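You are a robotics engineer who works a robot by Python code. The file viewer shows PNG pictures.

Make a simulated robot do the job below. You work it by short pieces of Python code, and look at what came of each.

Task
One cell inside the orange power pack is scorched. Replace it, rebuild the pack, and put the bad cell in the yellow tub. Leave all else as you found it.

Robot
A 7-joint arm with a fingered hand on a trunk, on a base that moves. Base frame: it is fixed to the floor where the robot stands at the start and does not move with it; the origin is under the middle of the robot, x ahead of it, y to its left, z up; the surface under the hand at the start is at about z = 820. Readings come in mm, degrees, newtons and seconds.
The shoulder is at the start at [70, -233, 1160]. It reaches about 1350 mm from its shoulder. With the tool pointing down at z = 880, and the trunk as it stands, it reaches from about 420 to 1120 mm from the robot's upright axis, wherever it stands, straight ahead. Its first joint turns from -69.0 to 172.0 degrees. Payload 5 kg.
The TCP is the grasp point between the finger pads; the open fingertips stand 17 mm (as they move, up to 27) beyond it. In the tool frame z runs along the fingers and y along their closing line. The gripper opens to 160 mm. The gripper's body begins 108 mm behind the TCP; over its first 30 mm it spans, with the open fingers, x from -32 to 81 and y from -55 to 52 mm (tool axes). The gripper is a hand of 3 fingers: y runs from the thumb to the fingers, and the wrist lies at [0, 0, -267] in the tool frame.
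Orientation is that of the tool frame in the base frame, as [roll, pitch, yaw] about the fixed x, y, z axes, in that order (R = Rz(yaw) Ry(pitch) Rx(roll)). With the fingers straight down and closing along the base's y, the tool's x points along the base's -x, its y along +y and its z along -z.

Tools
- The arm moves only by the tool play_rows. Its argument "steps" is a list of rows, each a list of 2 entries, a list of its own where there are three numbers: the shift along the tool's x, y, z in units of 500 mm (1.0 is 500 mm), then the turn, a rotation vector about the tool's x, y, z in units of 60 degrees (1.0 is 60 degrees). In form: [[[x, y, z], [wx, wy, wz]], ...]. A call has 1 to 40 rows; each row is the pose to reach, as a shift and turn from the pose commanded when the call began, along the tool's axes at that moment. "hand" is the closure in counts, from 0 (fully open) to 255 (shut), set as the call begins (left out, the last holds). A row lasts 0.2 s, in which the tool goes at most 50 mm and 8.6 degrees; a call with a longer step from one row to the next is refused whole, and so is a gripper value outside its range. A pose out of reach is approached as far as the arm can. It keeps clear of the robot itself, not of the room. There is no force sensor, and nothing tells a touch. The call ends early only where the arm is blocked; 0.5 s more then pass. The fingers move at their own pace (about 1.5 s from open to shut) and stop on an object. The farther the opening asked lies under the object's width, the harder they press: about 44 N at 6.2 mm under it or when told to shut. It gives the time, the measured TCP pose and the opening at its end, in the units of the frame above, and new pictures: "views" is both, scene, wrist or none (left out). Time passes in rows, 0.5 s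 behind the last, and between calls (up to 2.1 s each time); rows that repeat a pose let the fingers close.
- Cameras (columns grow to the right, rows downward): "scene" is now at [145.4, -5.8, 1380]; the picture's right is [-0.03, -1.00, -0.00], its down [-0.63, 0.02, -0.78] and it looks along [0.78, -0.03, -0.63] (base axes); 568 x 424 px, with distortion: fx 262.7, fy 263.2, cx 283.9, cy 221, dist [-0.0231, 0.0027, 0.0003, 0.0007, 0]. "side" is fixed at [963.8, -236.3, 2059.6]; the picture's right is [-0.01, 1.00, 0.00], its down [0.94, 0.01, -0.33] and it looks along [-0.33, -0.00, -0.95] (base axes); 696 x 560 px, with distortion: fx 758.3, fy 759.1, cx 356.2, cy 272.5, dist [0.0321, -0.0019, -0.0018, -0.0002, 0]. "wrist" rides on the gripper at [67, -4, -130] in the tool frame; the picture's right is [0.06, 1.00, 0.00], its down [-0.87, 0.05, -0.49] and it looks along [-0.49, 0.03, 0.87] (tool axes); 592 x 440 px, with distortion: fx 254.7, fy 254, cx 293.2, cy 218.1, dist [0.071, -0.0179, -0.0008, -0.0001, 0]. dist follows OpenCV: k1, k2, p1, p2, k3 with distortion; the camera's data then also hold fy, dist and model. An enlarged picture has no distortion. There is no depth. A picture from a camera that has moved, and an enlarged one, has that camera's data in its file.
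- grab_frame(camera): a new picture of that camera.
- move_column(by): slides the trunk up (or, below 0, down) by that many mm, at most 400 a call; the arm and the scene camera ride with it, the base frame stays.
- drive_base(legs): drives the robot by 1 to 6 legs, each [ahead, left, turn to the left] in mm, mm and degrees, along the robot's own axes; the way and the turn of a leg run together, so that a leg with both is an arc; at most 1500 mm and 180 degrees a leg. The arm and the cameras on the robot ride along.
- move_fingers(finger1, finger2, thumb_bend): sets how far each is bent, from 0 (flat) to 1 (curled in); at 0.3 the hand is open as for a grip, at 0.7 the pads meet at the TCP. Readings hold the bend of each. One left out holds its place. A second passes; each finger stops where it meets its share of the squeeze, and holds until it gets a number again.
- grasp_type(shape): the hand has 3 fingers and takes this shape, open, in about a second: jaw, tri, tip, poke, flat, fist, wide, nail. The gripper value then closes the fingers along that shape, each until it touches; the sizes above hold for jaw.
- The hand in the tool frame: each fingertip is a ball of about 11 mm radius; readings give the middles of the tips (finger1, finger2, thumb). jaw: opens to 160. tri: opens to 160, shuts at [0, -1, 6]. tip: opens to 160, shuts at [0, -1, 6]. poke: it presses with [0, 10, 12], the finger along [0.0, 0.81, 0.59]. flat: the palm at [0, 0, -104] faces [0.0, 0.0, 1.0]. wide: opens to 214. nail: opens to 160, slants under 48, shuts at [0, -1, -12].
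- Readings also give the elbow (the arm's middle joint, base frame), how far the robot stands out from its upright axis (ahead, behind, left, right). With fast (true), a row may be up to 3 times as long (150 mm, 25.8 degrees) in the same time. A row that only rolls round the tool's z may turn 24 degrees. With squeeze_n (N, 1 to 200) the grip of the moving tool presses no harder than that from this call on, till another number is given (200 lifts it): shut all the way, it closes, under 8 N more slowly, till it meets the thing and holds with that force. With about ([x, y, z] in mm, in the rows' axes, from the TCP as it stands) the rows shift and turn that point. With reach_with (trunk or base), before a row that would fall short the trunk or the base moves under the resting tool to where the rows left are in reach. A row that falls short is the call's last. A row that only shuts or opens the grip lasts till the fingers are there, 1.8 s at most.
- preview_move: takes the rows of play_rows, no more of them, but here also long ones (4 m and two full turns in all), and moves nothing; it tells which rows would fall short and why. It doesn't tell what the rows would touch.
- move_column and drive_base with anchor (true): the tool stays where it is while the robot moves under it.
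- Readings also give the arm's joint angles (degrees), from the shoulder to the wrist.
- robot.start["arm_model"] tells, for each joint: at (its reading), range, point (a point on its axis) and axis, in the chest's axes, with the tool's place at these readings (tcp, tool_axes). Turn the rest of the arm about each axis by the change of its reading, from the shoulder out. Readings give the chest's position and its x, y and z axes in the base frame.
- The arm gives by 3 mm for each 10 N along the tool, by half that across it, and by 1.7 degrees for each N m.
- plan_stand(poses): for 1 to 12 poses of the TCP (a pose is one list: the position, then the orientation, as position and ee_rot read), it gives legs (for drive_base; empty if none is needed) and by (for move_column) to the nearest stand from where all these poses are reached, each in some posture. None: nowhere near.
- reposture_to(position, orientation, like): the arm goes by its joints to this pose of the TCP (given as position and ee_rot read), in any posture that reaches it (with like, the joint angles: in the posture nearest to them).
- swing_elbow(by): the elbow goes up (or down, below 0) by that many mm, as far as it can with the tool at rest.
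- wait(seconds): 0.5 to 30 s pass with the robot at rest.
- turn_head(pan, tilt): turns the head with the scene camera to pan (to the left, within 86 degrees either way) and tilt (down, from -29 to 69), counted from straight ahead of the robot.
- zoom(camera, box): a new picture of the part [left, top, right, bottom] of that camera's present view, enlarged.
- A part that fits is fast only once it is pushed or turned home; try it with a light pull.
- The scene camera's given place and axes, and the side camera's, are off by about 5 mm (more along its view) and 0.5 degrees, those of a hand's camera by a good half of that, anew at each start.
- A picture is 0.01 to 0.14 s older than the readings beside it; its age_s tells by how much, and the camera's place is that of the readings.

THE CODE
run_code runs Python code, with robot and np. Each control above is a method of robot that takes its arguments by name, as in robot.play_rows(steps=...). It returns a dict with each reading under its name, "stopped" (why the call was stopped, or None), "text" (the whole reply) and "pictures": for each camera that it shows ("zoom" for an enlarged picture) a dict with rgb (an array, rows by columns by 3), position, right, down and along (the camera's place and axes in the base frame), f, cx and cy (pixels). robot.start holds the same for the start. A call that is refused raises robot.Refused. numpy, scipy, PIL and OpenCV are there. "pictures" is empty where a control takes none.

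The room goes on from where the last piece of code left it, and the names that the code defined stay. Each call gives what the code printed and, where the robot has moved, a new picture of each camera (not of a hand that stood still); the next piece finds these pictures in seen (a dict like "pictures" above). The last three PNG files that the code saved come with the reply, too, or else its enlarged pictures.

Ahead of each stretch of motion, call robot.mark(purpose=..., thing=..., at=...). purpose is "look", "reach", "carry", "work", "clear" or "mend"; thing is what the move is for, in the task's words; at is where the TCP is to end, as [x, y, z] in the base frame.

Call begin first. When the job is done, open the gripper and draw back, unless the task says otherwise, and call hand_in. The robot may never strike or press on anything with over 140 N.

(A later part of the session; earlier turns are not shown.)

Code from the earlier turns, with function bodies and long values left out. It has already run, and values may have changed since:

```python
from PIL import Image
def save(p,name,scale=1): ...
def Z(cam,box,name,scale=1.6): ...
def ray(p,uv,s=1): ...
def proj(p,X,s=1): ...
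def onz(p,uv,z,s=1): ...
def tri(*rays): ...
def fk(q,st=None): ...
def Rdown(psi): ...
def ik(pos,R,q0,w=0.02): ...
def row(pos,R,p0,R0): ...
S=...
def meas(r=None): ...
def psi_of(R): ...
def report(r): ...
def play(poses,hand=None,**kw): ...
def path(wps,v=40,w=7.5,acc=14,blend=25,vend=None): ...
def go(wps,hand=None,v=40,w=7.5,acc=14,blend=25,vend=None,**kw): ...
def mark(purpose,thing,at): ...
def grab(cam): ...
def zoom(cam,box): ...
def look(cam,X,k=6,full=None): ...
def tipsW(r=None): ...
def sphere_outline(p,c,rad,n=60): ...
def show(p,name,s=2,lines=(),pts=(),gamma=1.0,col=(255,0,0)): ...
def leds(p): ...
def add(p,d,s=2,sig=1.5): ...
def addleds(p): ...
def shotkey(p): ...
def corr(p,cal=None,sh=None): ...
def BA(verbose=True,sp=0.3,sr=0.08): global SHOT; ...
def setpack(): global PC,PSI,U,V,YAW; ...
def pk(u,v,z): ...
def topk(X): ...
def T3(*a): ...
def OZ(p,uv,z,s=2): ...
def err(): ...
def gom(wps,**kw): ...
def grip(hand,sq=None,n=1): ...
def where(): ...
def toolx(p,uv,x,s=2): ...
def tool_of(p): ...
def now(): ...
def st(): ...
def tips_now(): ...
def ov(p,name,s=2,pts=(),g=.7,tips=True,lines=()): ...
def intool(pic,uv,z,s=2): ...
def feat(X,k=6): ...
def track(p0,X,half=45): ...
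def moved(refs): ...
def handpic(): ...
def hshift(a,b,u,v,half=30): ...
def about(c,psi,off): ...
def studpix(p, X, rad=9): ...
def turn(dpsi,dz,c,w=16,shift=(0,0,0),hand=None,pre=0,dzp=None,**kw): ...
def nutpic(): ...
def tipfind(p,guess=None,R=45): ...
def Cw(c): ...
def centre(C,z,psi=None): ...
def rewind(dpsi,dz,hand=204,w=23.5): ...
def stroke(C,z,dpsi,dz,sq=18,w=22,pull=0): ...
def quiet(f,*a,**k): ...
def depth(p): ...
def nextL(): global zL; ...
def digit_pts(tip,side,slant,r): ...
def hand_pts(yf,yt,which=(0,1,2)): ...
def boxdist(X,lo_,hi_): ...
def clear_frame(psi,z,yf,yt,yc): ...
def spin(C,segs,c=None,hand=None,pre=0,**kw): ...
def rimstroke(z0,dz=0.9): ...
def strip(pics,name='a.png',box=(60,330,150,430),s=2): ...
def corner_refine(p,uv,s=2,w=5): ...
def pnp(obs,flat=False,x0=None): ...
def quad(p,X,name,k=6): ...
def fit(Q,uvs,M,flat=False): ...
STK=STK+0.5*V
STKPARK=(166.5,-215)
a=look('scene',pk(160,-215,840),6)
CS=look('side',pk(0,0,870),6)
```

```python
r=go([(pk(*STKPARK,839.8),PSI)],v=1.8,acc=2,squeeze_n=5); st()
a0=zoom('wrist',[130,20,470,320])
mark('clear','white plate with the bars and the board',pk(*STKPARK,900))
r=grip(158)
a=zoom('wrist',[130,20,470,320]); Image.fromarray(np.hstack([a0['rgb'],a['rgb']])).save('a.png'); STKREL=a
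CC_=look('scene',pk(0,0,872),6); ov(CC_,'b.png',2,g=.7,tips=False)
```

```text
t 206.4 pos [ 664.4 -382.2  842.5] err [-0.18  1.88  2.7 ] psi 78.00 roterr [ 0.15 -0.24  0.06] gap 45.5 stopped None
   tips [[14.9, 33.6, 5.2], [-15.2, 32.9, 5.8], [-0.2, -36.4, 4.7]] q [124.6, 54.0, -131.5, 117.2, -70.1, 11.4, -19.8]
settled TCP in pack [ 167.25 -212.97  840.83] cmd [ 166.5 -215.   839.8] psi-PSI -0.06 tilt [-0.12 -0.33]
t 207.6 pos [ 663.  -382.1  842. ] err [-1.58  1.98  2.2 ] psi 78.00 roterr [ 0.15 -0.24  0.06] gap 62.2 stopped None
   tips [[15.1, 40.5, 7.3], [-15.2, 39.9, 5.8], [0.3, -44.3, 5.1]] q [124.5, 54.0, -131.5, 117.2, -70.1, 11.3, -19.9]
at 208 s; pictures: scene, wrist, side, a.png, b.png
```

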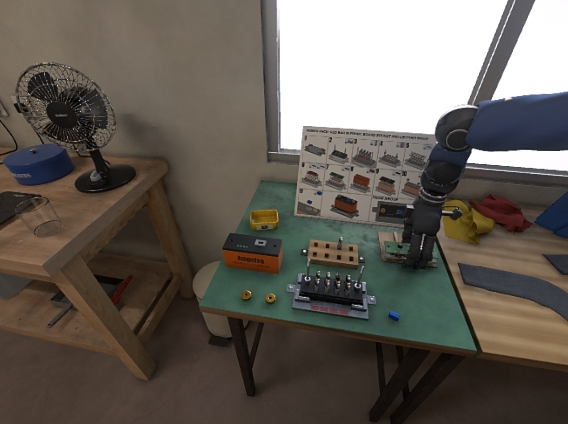

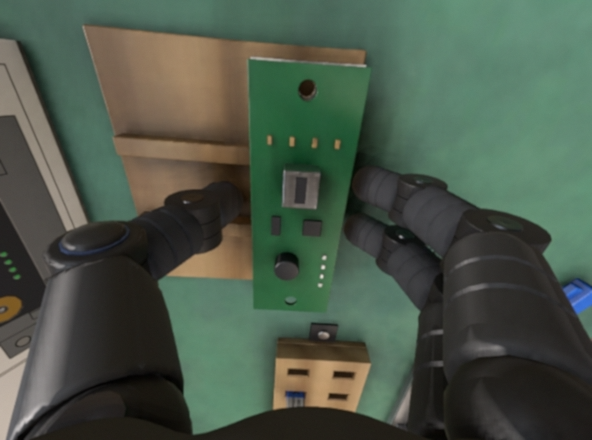

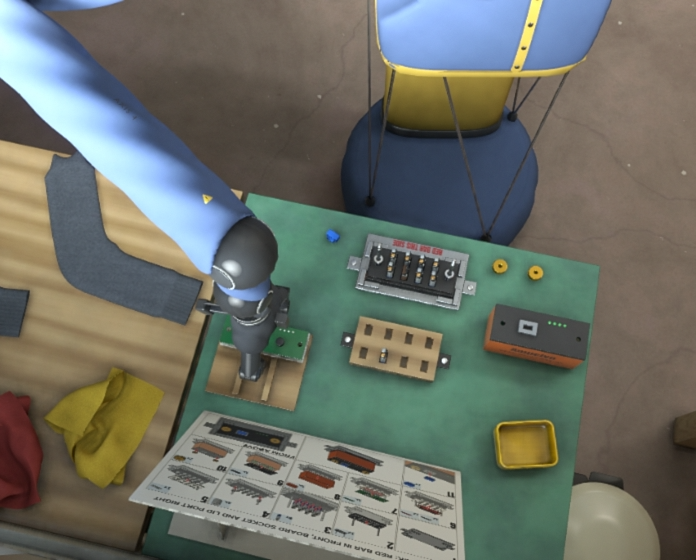

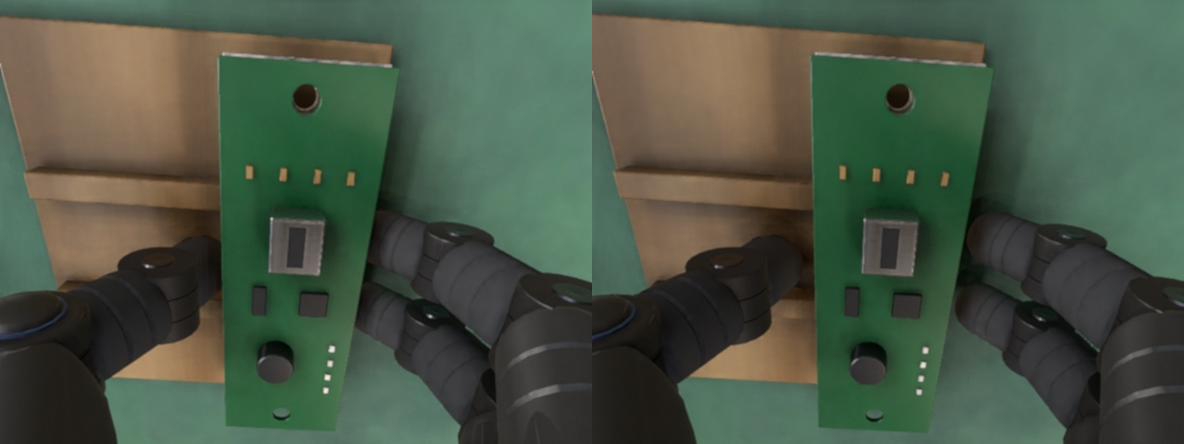

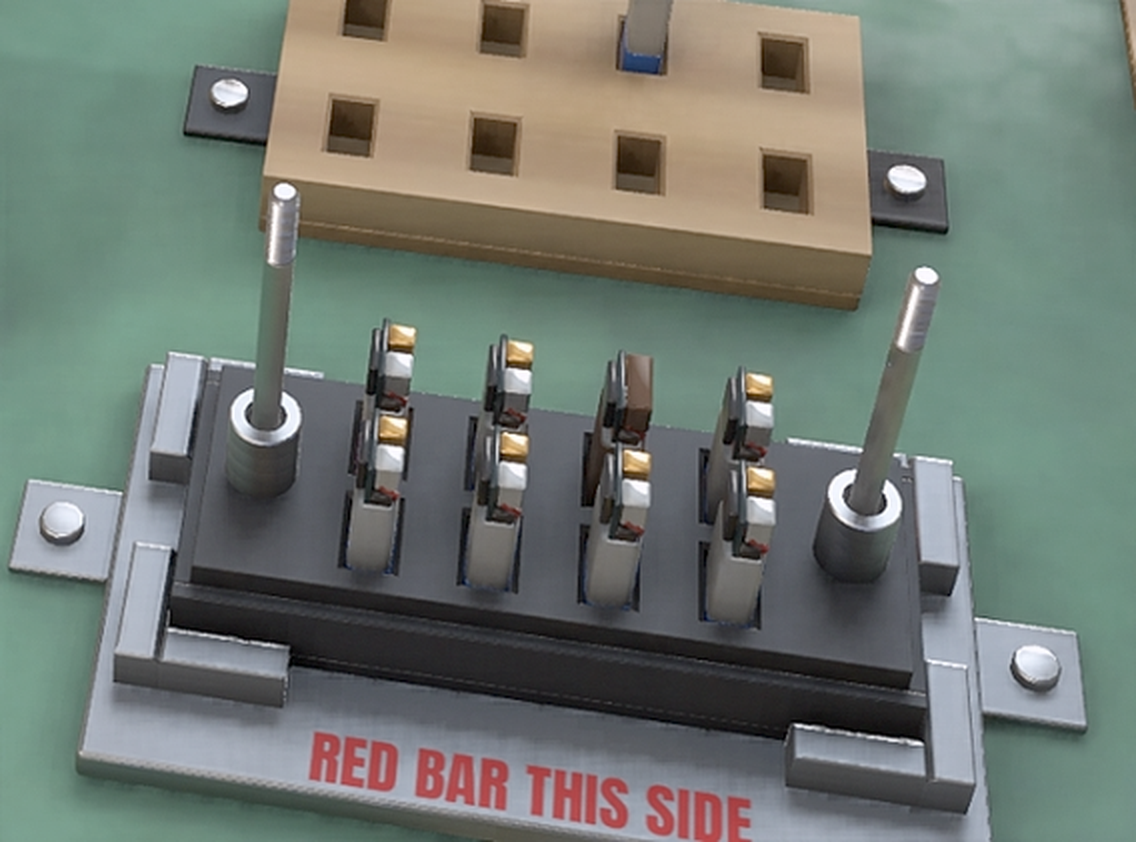

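```python
gs=[(397,378),(567,414),(739,452),(912,488),(360,539),(706,613),(879,650)]; gc=[(761,476),(636,457),(514,441),(393,425),(760,381),(520,349),(402,331)]
for a_,b_ in zip(gs,gc): print('gold',T3((CS,a_),(CC_,b_)))
ss=[(410,326),(581,362),(752,399),(925,434),(373,485),(718,559),(890,595)]; sc=[(761,504),(636,487),(513,470),(390,453),(759,410),(518,376),(399,359)]
for a_,b_ in zip(ss,sc): print('silver',T3((CS,a_),(CC_,b_)))
print('brown',[OZ(CS,uv,884) for uv in ((531,499),(566,507),(544,600),(509,592))])
print('pcb',[OZ(CS,uv,883.5) for uv in ((571,508),(578,510),(556,610))],'chip',[OZ(CS,uv,881) for uv in ((588,524),(573,598))])
print('body top',[OZ(CS,uv,872) for uv in ((505,620),(565,633))])
print('pocket',[OZ(CS,uv,850.5) for uv in ((482,677),(568,694),(595,566))],[OZ(CS,uv,850.5) for uv in ((315,641),(398,657),(426,530),(652,714),(737,730),(820,749),(905,767))])
print('studs',T3((CS,(239,258)),(CC_,(926,275))),T3((CS,(1134,444)),(CC_,(285,191))))
Z1=look('side',pk(12,-12,876),14); Z2=look('scene',pk(8,-12,876),16)
ov(Z1,'a.png',1.5,tips=False);ov(Z2,'b.png',1.5,tips=False)
```

```text
gold (array([ -7.88, -37.37, 881.39]), [0.09, 0.09])
gold (array([ -7.75, -13.32, 881.63]), [0.09, 0.09])
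gold (array([ -7.68,  10.66, 881.2 ]), [0.06, 0.06])
gold (array([ -7.82,  34.7 , 881.04]), [0.17, 0.17])
gold (array([ 16.19, -37.49, 881.4 ]), [0.03, 0.03])
gold (array([ 16.19,  10.67, 881.17]), [0.1, 0.1])
gold (array([ 16.36,  34.72, 881.54]), [0.06, 0.06])
silver (array([-15.43, -37.15, 882.25]), [0.1, 0.1])
silver (array([-15.49, -13.18, 882.1 ]), [0.15, 0.15])
silver (array([-15.43,  10.73, 881.88]), [0.25, 0.25])
silver (array([-15.6 ,  34.85, 881.95]), [0.27, 0.27])
silver (array([  8.29, -37.24, 881.8 ]), [0.07, 0.07])
silver (array([  8.43,  10.77, 881.87]), [0.1, 0.1])
silver (array([  8.43,  34.73, 882.04]), [0.03, 0.03])
brown [array([  6.3 , -15.77, 884.  ]), array([  6.39, -10.88, 884.  ]), array([ 20.2 , -11.16, 884.  ]), array([ 20.12, -16.04, 884.  ])]
pcb [array([  6.2 , -10.18, 883.5 ]), array([  6.27,  -9.19, 883.5 ]), array([ 21.08,  -9.28, 883.5 ])] chip [array([  7.07,  -7.46, 881.  ]), array([ 18.01,  -7.36, 881.  ])]
body top [array([ 20.07, -15.84, 872.  ]), array([ 20.1 ,  -7.42, 872.  ])]
pocket [array([ 21.63, -17.42, 850.5 ]), array([ 21.44,  -5.21, 850.5 ]), array([  2.09,  -5.23, 850.5 ])] [array([ 21.57, -41.26, 850.5 ]), array([ 21.33, -29.46, 850.5 ]), array([  2.07, -29.43, 850.5 ]), array([ 21.74,   6.8 , 850.5 ]), array([ 21.44,  18.81, 850.5 ]), array([ 21.63,  30.63, 850.5 ]), array([ 21.61,  42.67, 850.5 ])]
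studs (array([  0.18, -59.71, 935.43]), [0.02, 0.02]) (array([ -0.04,  60.05, 935.69]), [0.01, 0.01])
at 208 s; pictures: a.png, b.png
```

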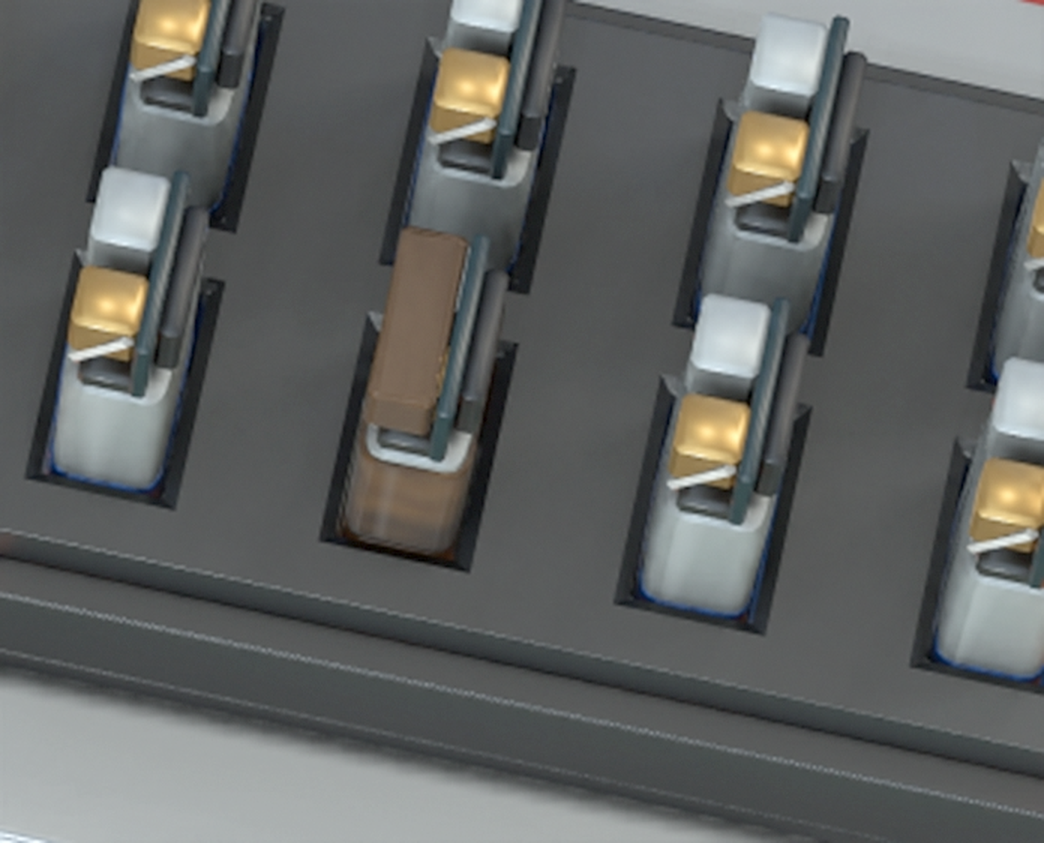

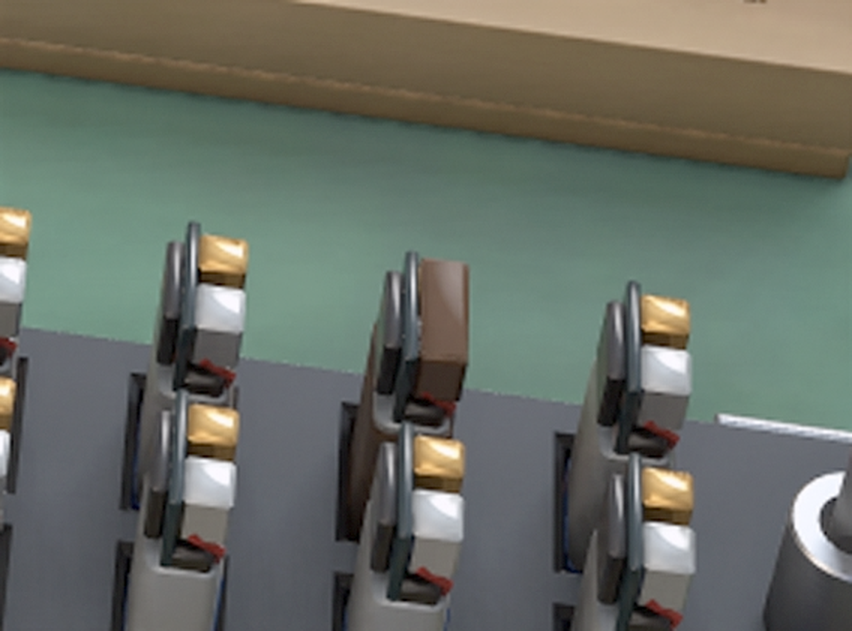

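```python
PSB=YAW+180+36.0
CB=np.array([-7.8,-0.2])     # middle of the thumb-finger2 pinch in the tool frame
def pinch_at(u,v,z,psi=PSB,c=None):
    c=CB if c is None else c
    return pk(u,v,z)-Rdown(psi)@np.array([c[0],c[1],0])
BAD=(12.0,-11.6)
off=np.array([0.6,-1.3])   # commanded minus true, seen so far
tg=pinch_at(BAD[0]+off[0],BAD[1]+off[1],906)
print(robot.preview_move(steps=[row(pk(*STKPARK,950),Rdown(PSI),S['p'],S['R']),row(tg+[0,0,60],Rdown(150),S['p'],S['R']),row(tg,Rdown(PSB),S['p'],S['R']),row(pinch_at(114.7,51,880),Rdown(PSB),S['p'],S['R']),row(pinch_at(154.7,-17,875),Rdown(PSB),S['p'],S['R'])])['text'])
mark('reach','scorched cell',tg-[0,0,14])
r=go([(pk(*STKPARK,885),PSI)],v=20,acc=8,vend=40)
r=go([(pk(150,-190,950),PSI+25),(pk(70,-40,975),PSB-20),(tg+[0,0,62],PSB),(tg,PSB)],hand=240,v=42,w=8.3,acc=14,blend=14,vend=8); S['psi']=PSB
r=robot.move_fingers(finger1=0.58,finger2=0.706,thumb_bend=0.706); report(r); print(r['bend']); st()
a=zoom('wrist',[236,130,384,240]); ov(a,'a.png',2); CW1=a
a=look('scene',pk(8,-12,890),9); ov(a,'b.png',2,g=.7)
a=look('side',pk(8,-12,890),8); ov(a,'c.png',1.6,g=.7)
```

```text
every row is in reach
fingertips at the last pose, as now bent (base frame): [[732.0, -214.0, 870.0], [704.0, -226.0, 870.0], [684.0, -143.0, 871.0]]
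t 208.9 pos [ 664.1 -382.3  882.6] err [-0.48  1.78 -2.4 ] psi 78.00 roterr [ 0.17 -0.14  0.06] gap 60.5 stopped None
   tips [[15.1, 40.5, 7.3], [-15.2, 39.9, 5.8], [-0.5, -42.7, 5.2]] q [128.1, 54.0, -130.7, 117.2, -72.7, 14.8, -20.1]
t 213.5 pos [ 563.6 -151.5  904.9] err [ 0.07 -0.21 -1.1 ] psi -156.40 roterr [-0.15 -0.4  -0.34] gap 8.8 stopped None
   tips [[14.9, 15.8, 5.8], [-15.0, 14.3, 7.3], [0.3, -16.9, 5.2]] q [128.7, 34.7, -123.2, 132.8, -62.7, 16.3, -110.8]
t 214.8 pos [ 563.9 -151.4  905.4] err [ 0.37 -0.11 -0.6 ] psi -156.40 roterr [-0.15 -0.4  -0.34] gap 23.4 stopped None
   tips [[14.3, 23.2, 6.1], [-15.3, 10.5, 6.4], [0.5, -12.3, 5.4]] q [128.7, 34.7, -123.2, 132.8, -62.7, 16.3, -110.8]
[0.64, 0.7, 0.7]
settled TCP in pack [ 19.39  -6.91 905.93] cmd [ 19.03  -8.48 906.  ] psi-PSI -234.19 tilt [ 0.07 -0.42]
at 215 s; pictures: scene, wrist, side, a.png, b.png, c.png
```

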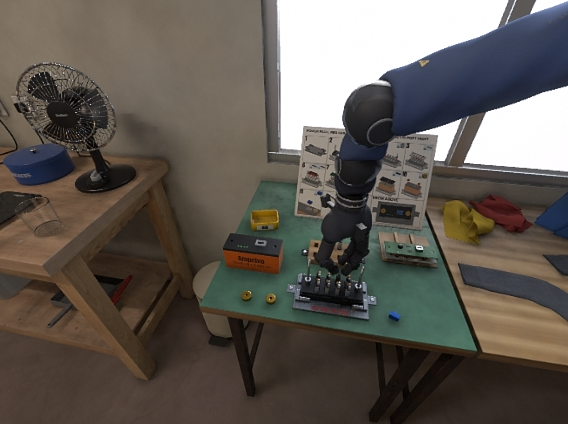

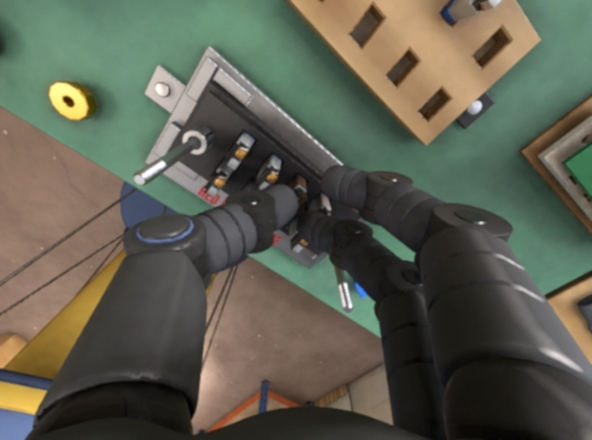

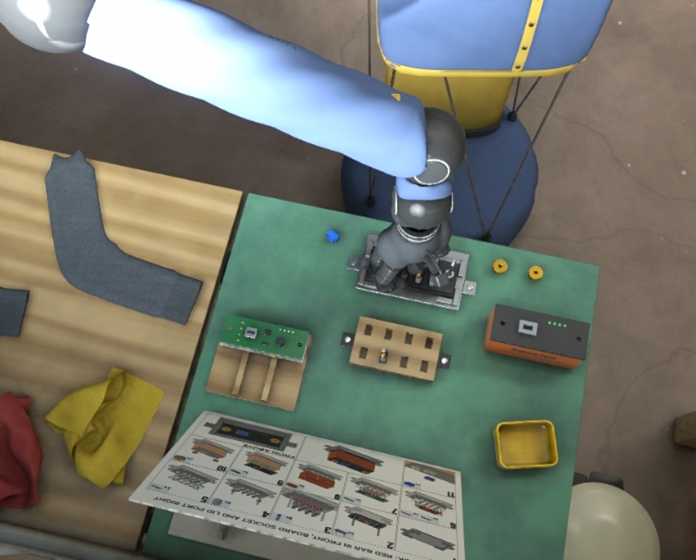

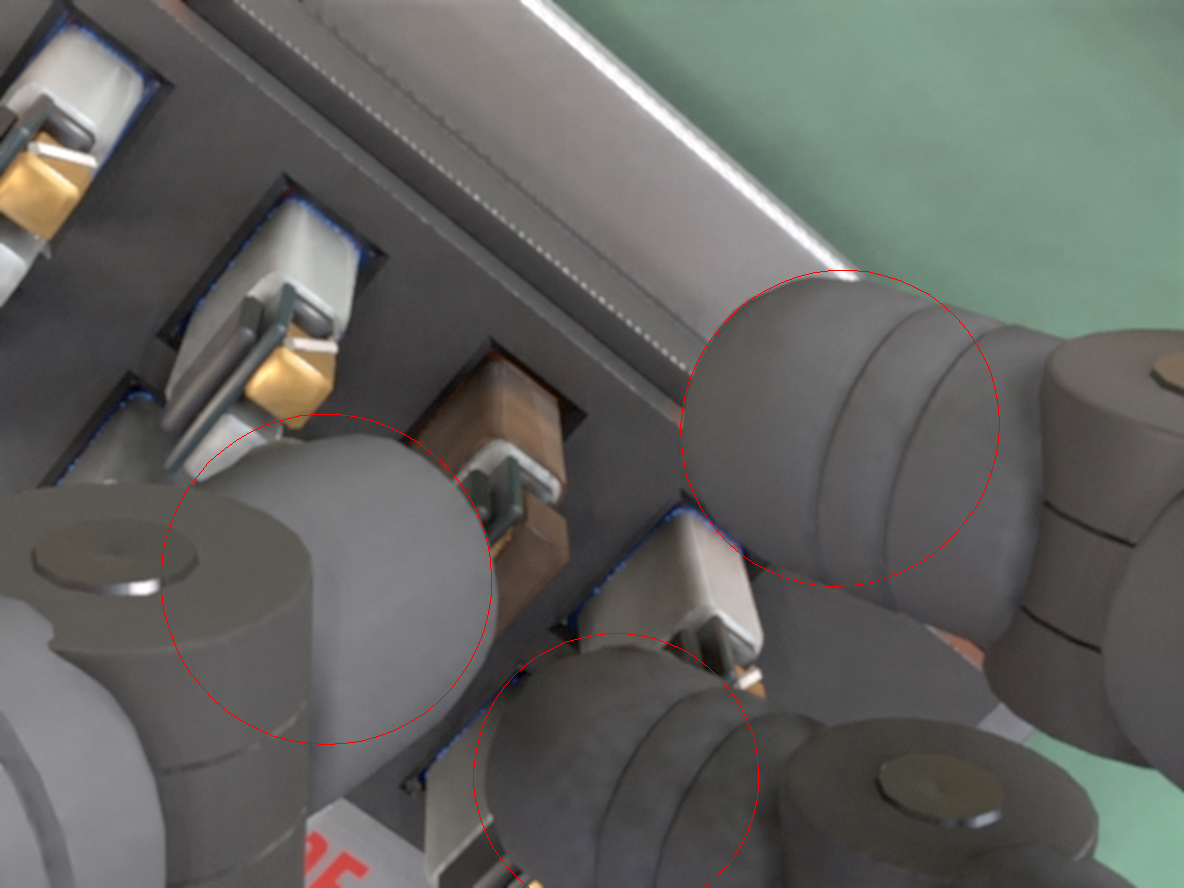

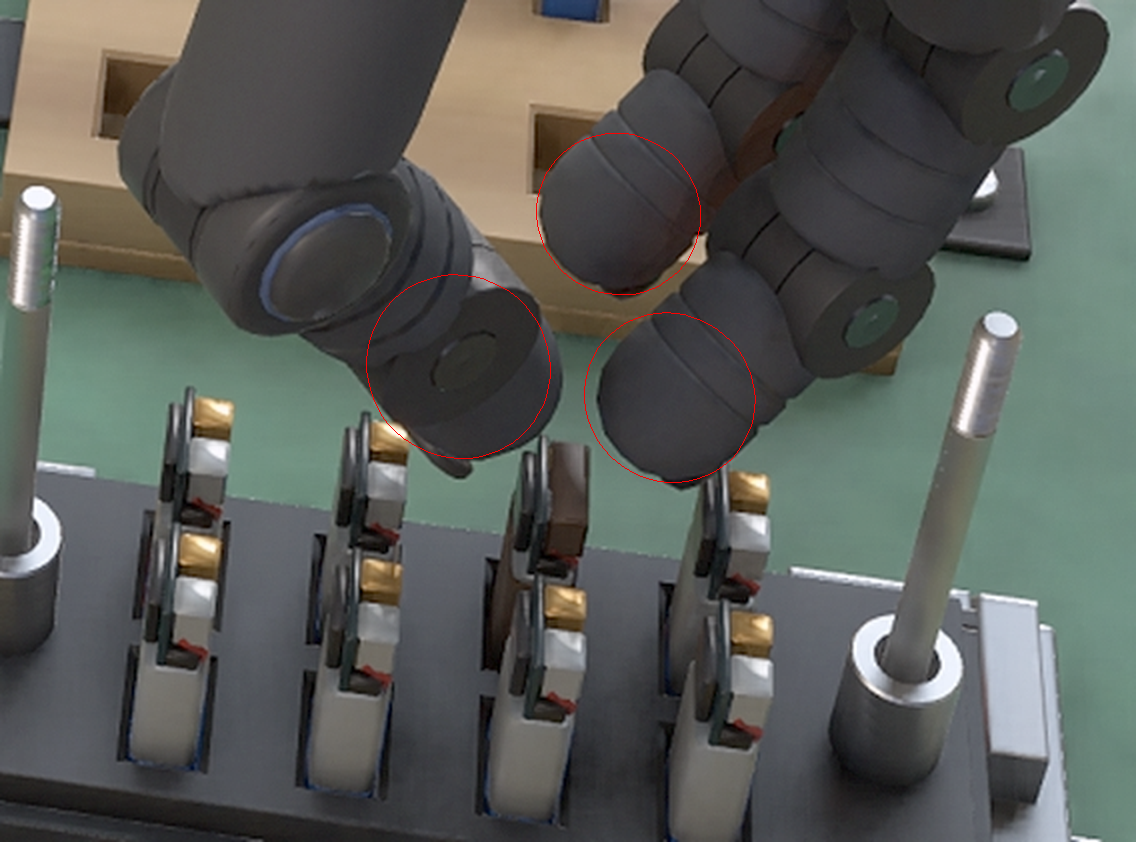

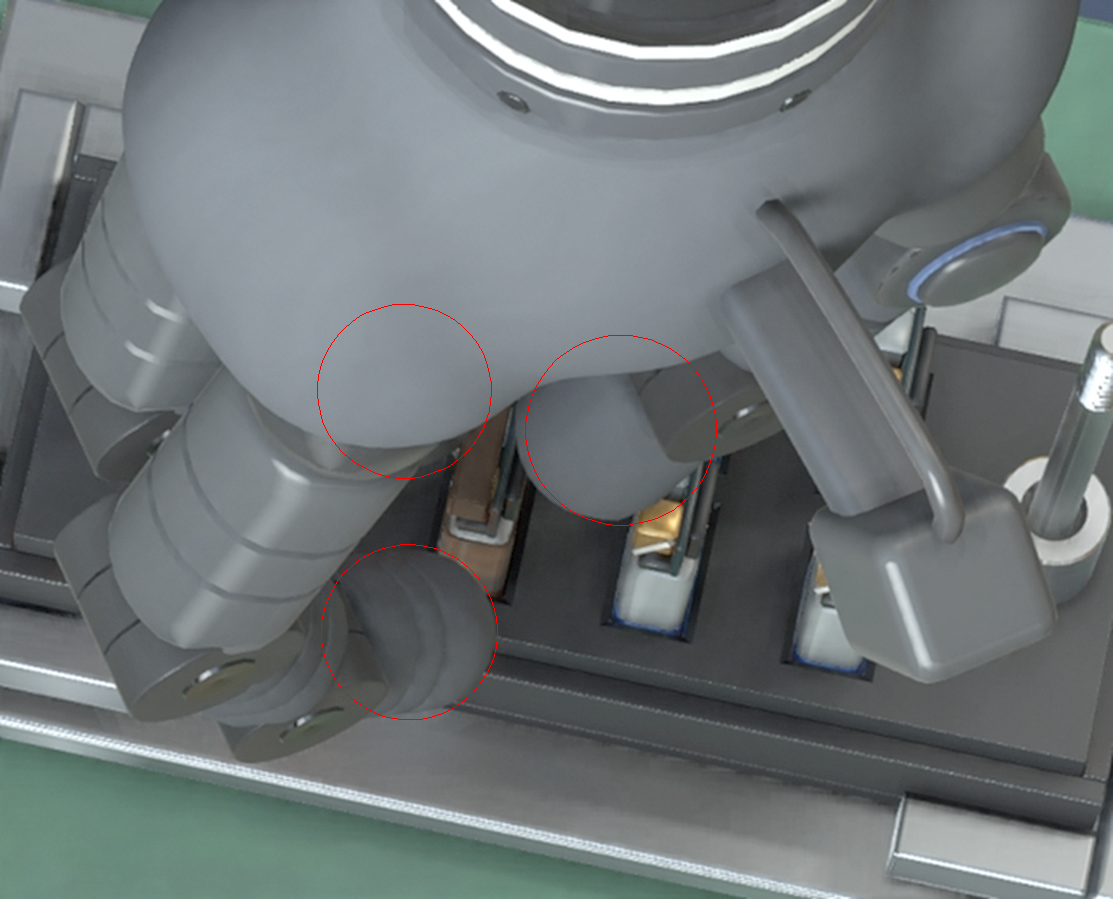

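```python
w=zoom('wrist',[150,60,430,270]); show(corr(w),'a.png',2,gamma=.7)
c=look('scene',pk(0,0,880),4); show(corr(c),'b.png',2,gamma=.7)
s=look('side',pk(0,0,880),4); show(corr(s),'c.png',1.5,gamma=.7)
st()
```

```text
settled TCP in pack [ 19.39  -6.91 905.93] cmd [ 19.03  -8.48 906.  ] psi-PSI -234.19 tilt [ 0.07 -0.42]
at 215 s; pictures: a.png, b.png, c.png
```

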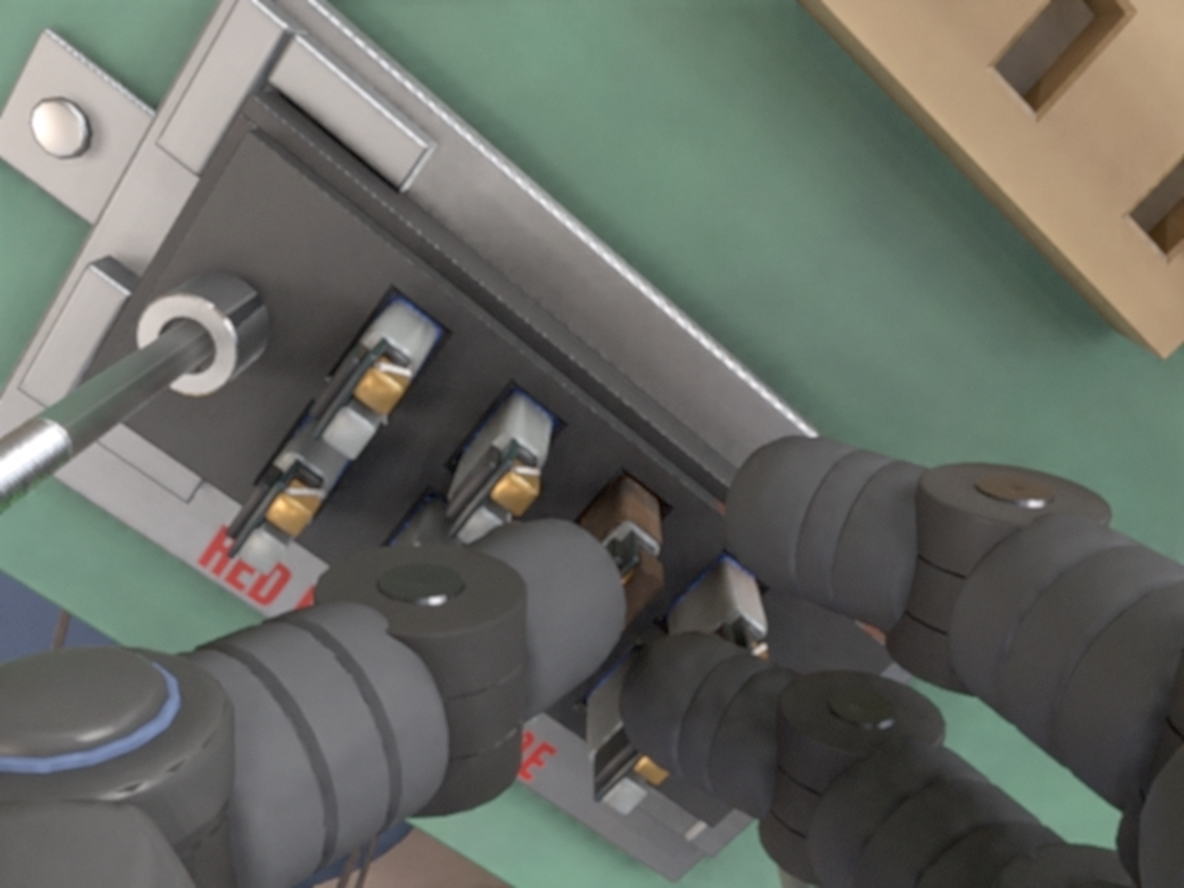

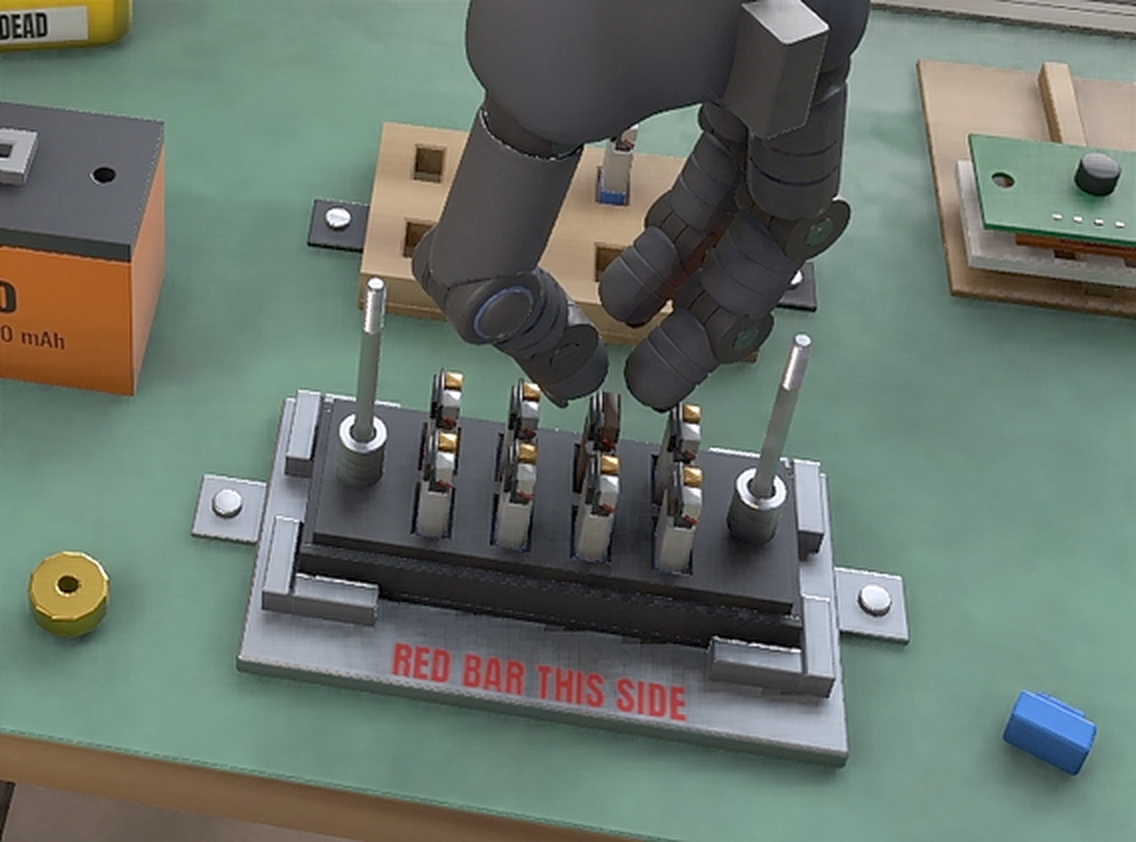

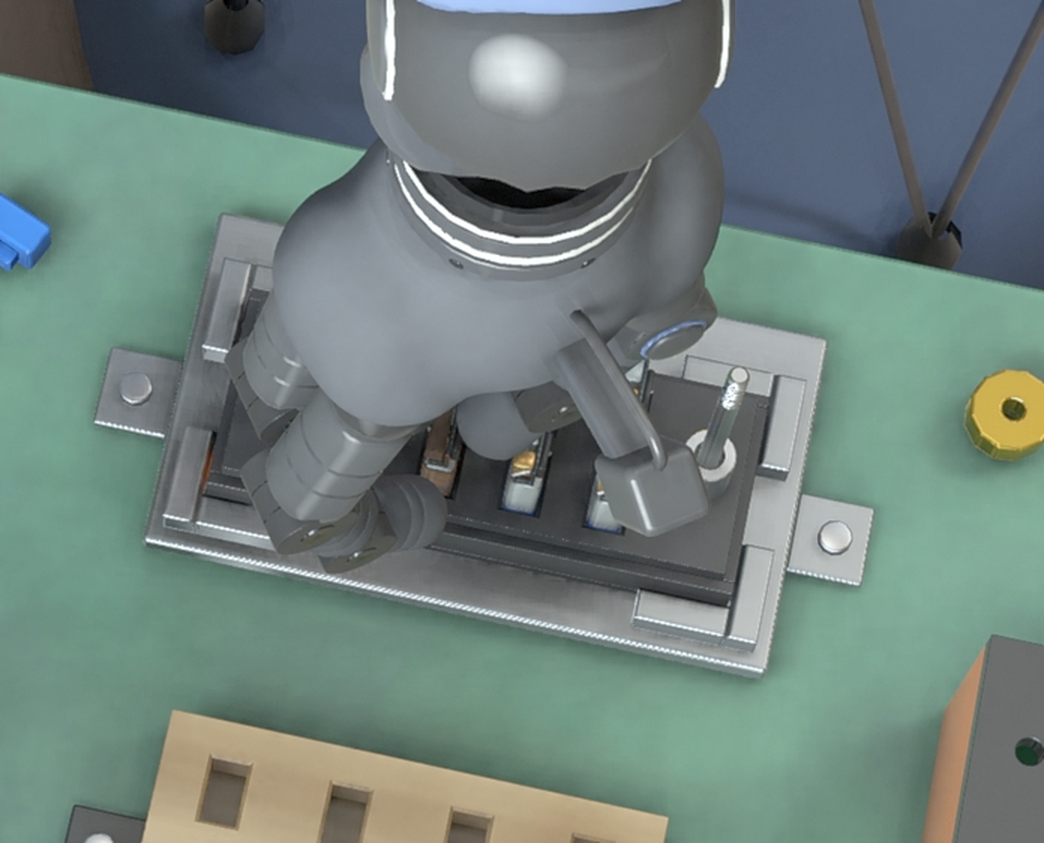

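```python
P=pinch_at(12.6,-12.6,890)
mark('reach','scorched cell',P)
r=go([(P,PSB)],v=6,acc=3)
st()
w=zoom('wrist',[150,60,430,270]); show(corr(w),'a.png',2,gamma=.7)
c=look('scene',pk(0,0,880),6); show(corr(c),'b.png',2,gamma=.7)
s=look('side',pk(0,0,880),6); show(corr(s),'c.png',1.5,gamma=.7)
```

```text
t 216.1 pos [ 562.8 -148.9  891.9] err [-0.79  2.1   1.9 ] psi -156.40 roterr [-0.19 -0.3  -0.34] gap 30.6 stopped None
   tips [[14.1, 34.4, 5.8], [-14.7, 9.9, 6.1], [-0.5, -8.8, 2.8]] q [127.7, 34.2, -123.9, 132.7, -62.0, 15.0, -110.7]
settled TCP in pack [ 18.52  -6.23 891.55] cmd [ 19.03  -8.18 890.  ] psi-PSI -234.10 tilt [ 0.04 -0.22]
at 216 s; pictures: scene, wrist, side, a.png, b.png, c.png
```

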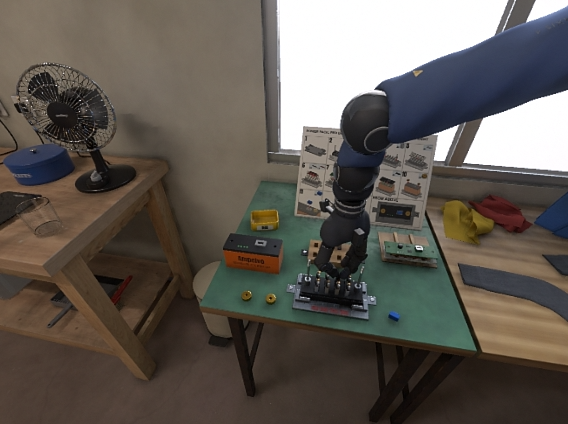

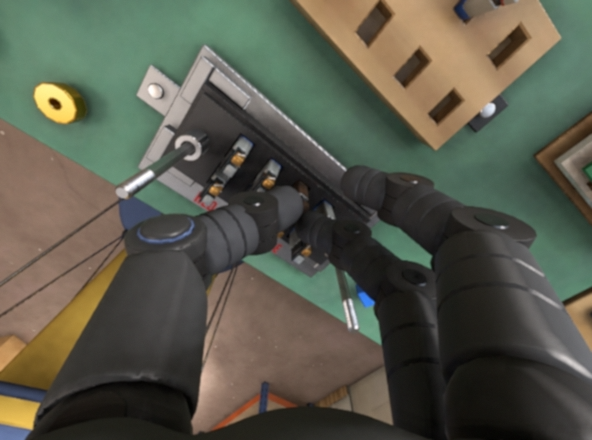

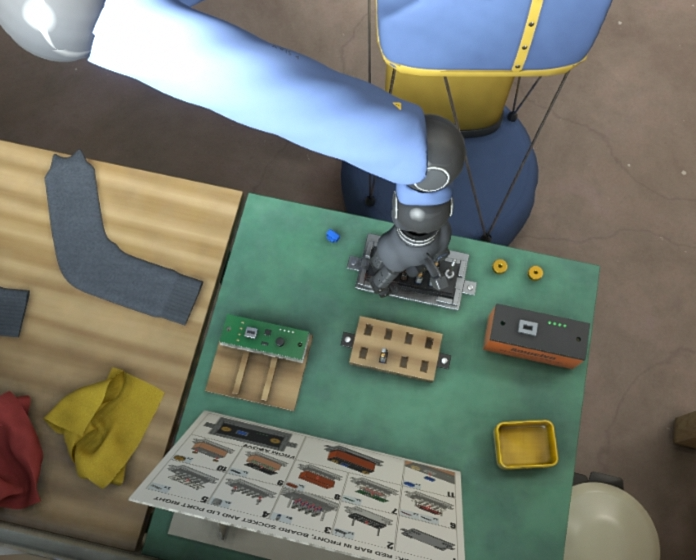

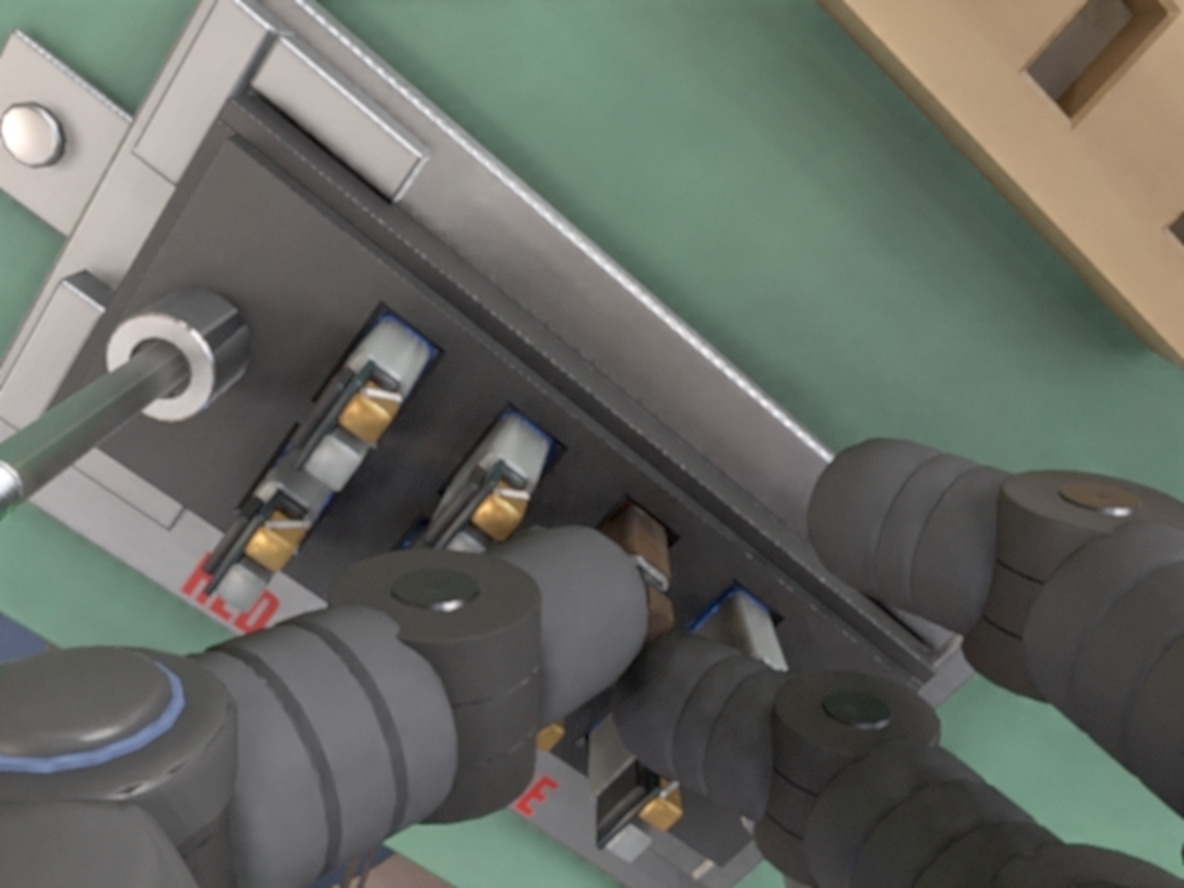

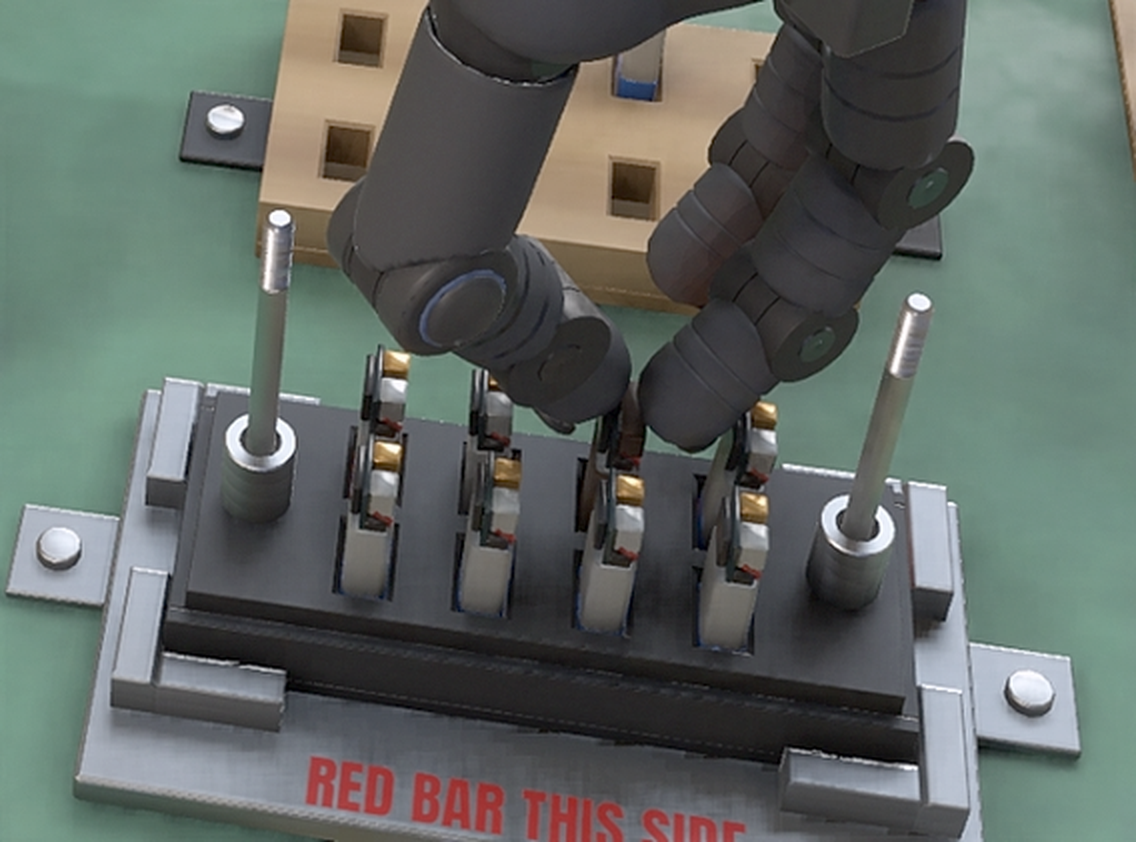

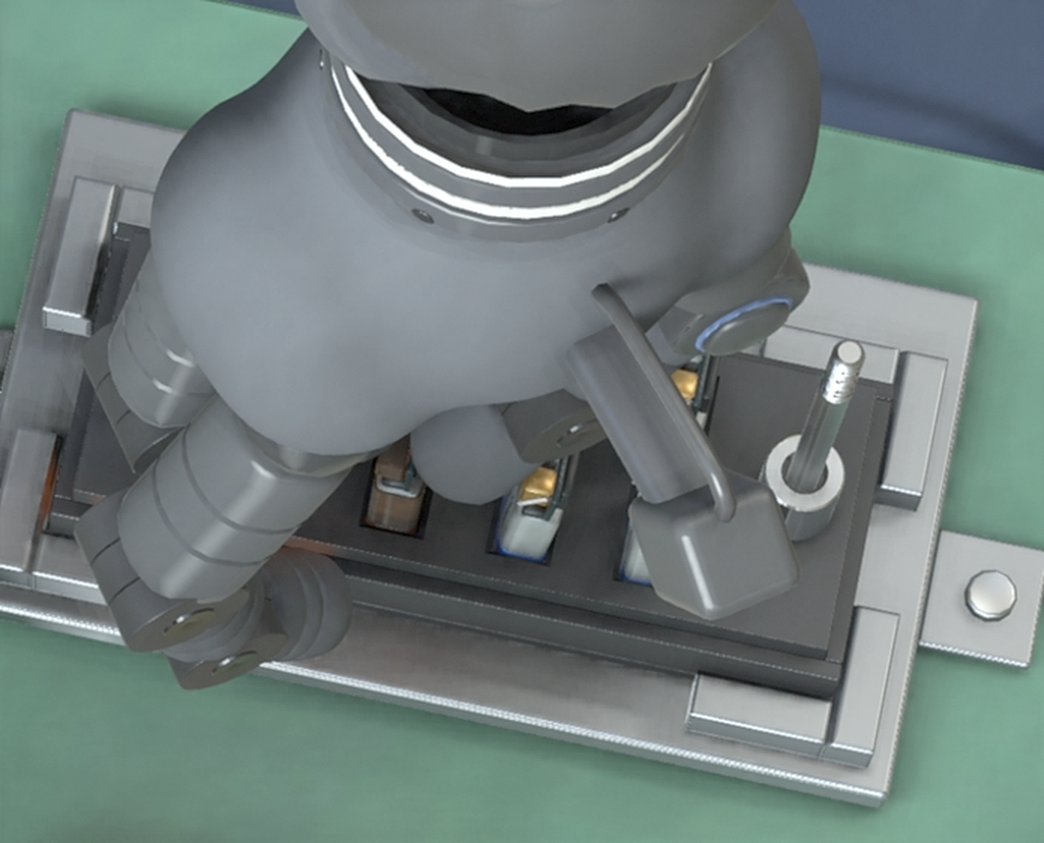

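```python
C0=c; S0=s; W0=w
mark('work','scorched cell',S['p']+[0,0,8])
r=robot.move_fingers(finger2=0.75,thumb_bend=0.75); report(r); print(r['bend'])
c1=look('scene',pk(0,0,880),6); w1=zoom('wrist',[150,60,430,270])
r=go([(S['p']+[0,0,8],PSB)],v=3,acc=2); print(r['bend'])
st()
w=zoom('wrist',[150,60,430,270]); show(corr(w),'a.png',2,gamma=.7)
c=look('scene',pk(0,0,880),6); strip([C0,c1,c],'b.png',(130,330,220,420),3)
s=look('side',pk(0,0,880),6); show(corr(s),'c.png',1.5,gamma=.7)
```

```text
t 217.0 pos [ 565.3 -149.2  891.7] err [1.71 1.8  1.7 ] psi -156.10 roterr [ 0.08 -0.18 -0.04] gap 32.4 stopped None
   tips [[15.0, 35.6, 6.0], [-15.3, 9.5, 5.3], [-0.4, -7.6, 2.0]] q [127.6, 34.2, -123.9, 132.7, -61.9, 14.9, -110.7]
[0.57, 0.71, 0.71]
t 218.1 pos [ 564.6 -149.6  897.9] err [ 1.01  1.4  -0.1 ] psi -156.30 roterr [-0.14 -0.17 -0.24] gap 34.2 stopped None
   tips [[15.0, 35.6, 6.0], [-14.8, 4.7, 4.4], [0.2, -10.4, 3.5]] q [128.1, 34.4, -123.6, 132.8, -62.3, 15.5, -110.7]
[0.57, 0.72, 0.69]
settled TCP in pack [ 18.91  -6.91 898.69] cmd [ 19.03  -8.18 898.  ] psi-PSI -234.25 tilt [-0.05 -0.23]
at 218 s; pictures: scene, wrist, side, a.png, b.png, c.png
```

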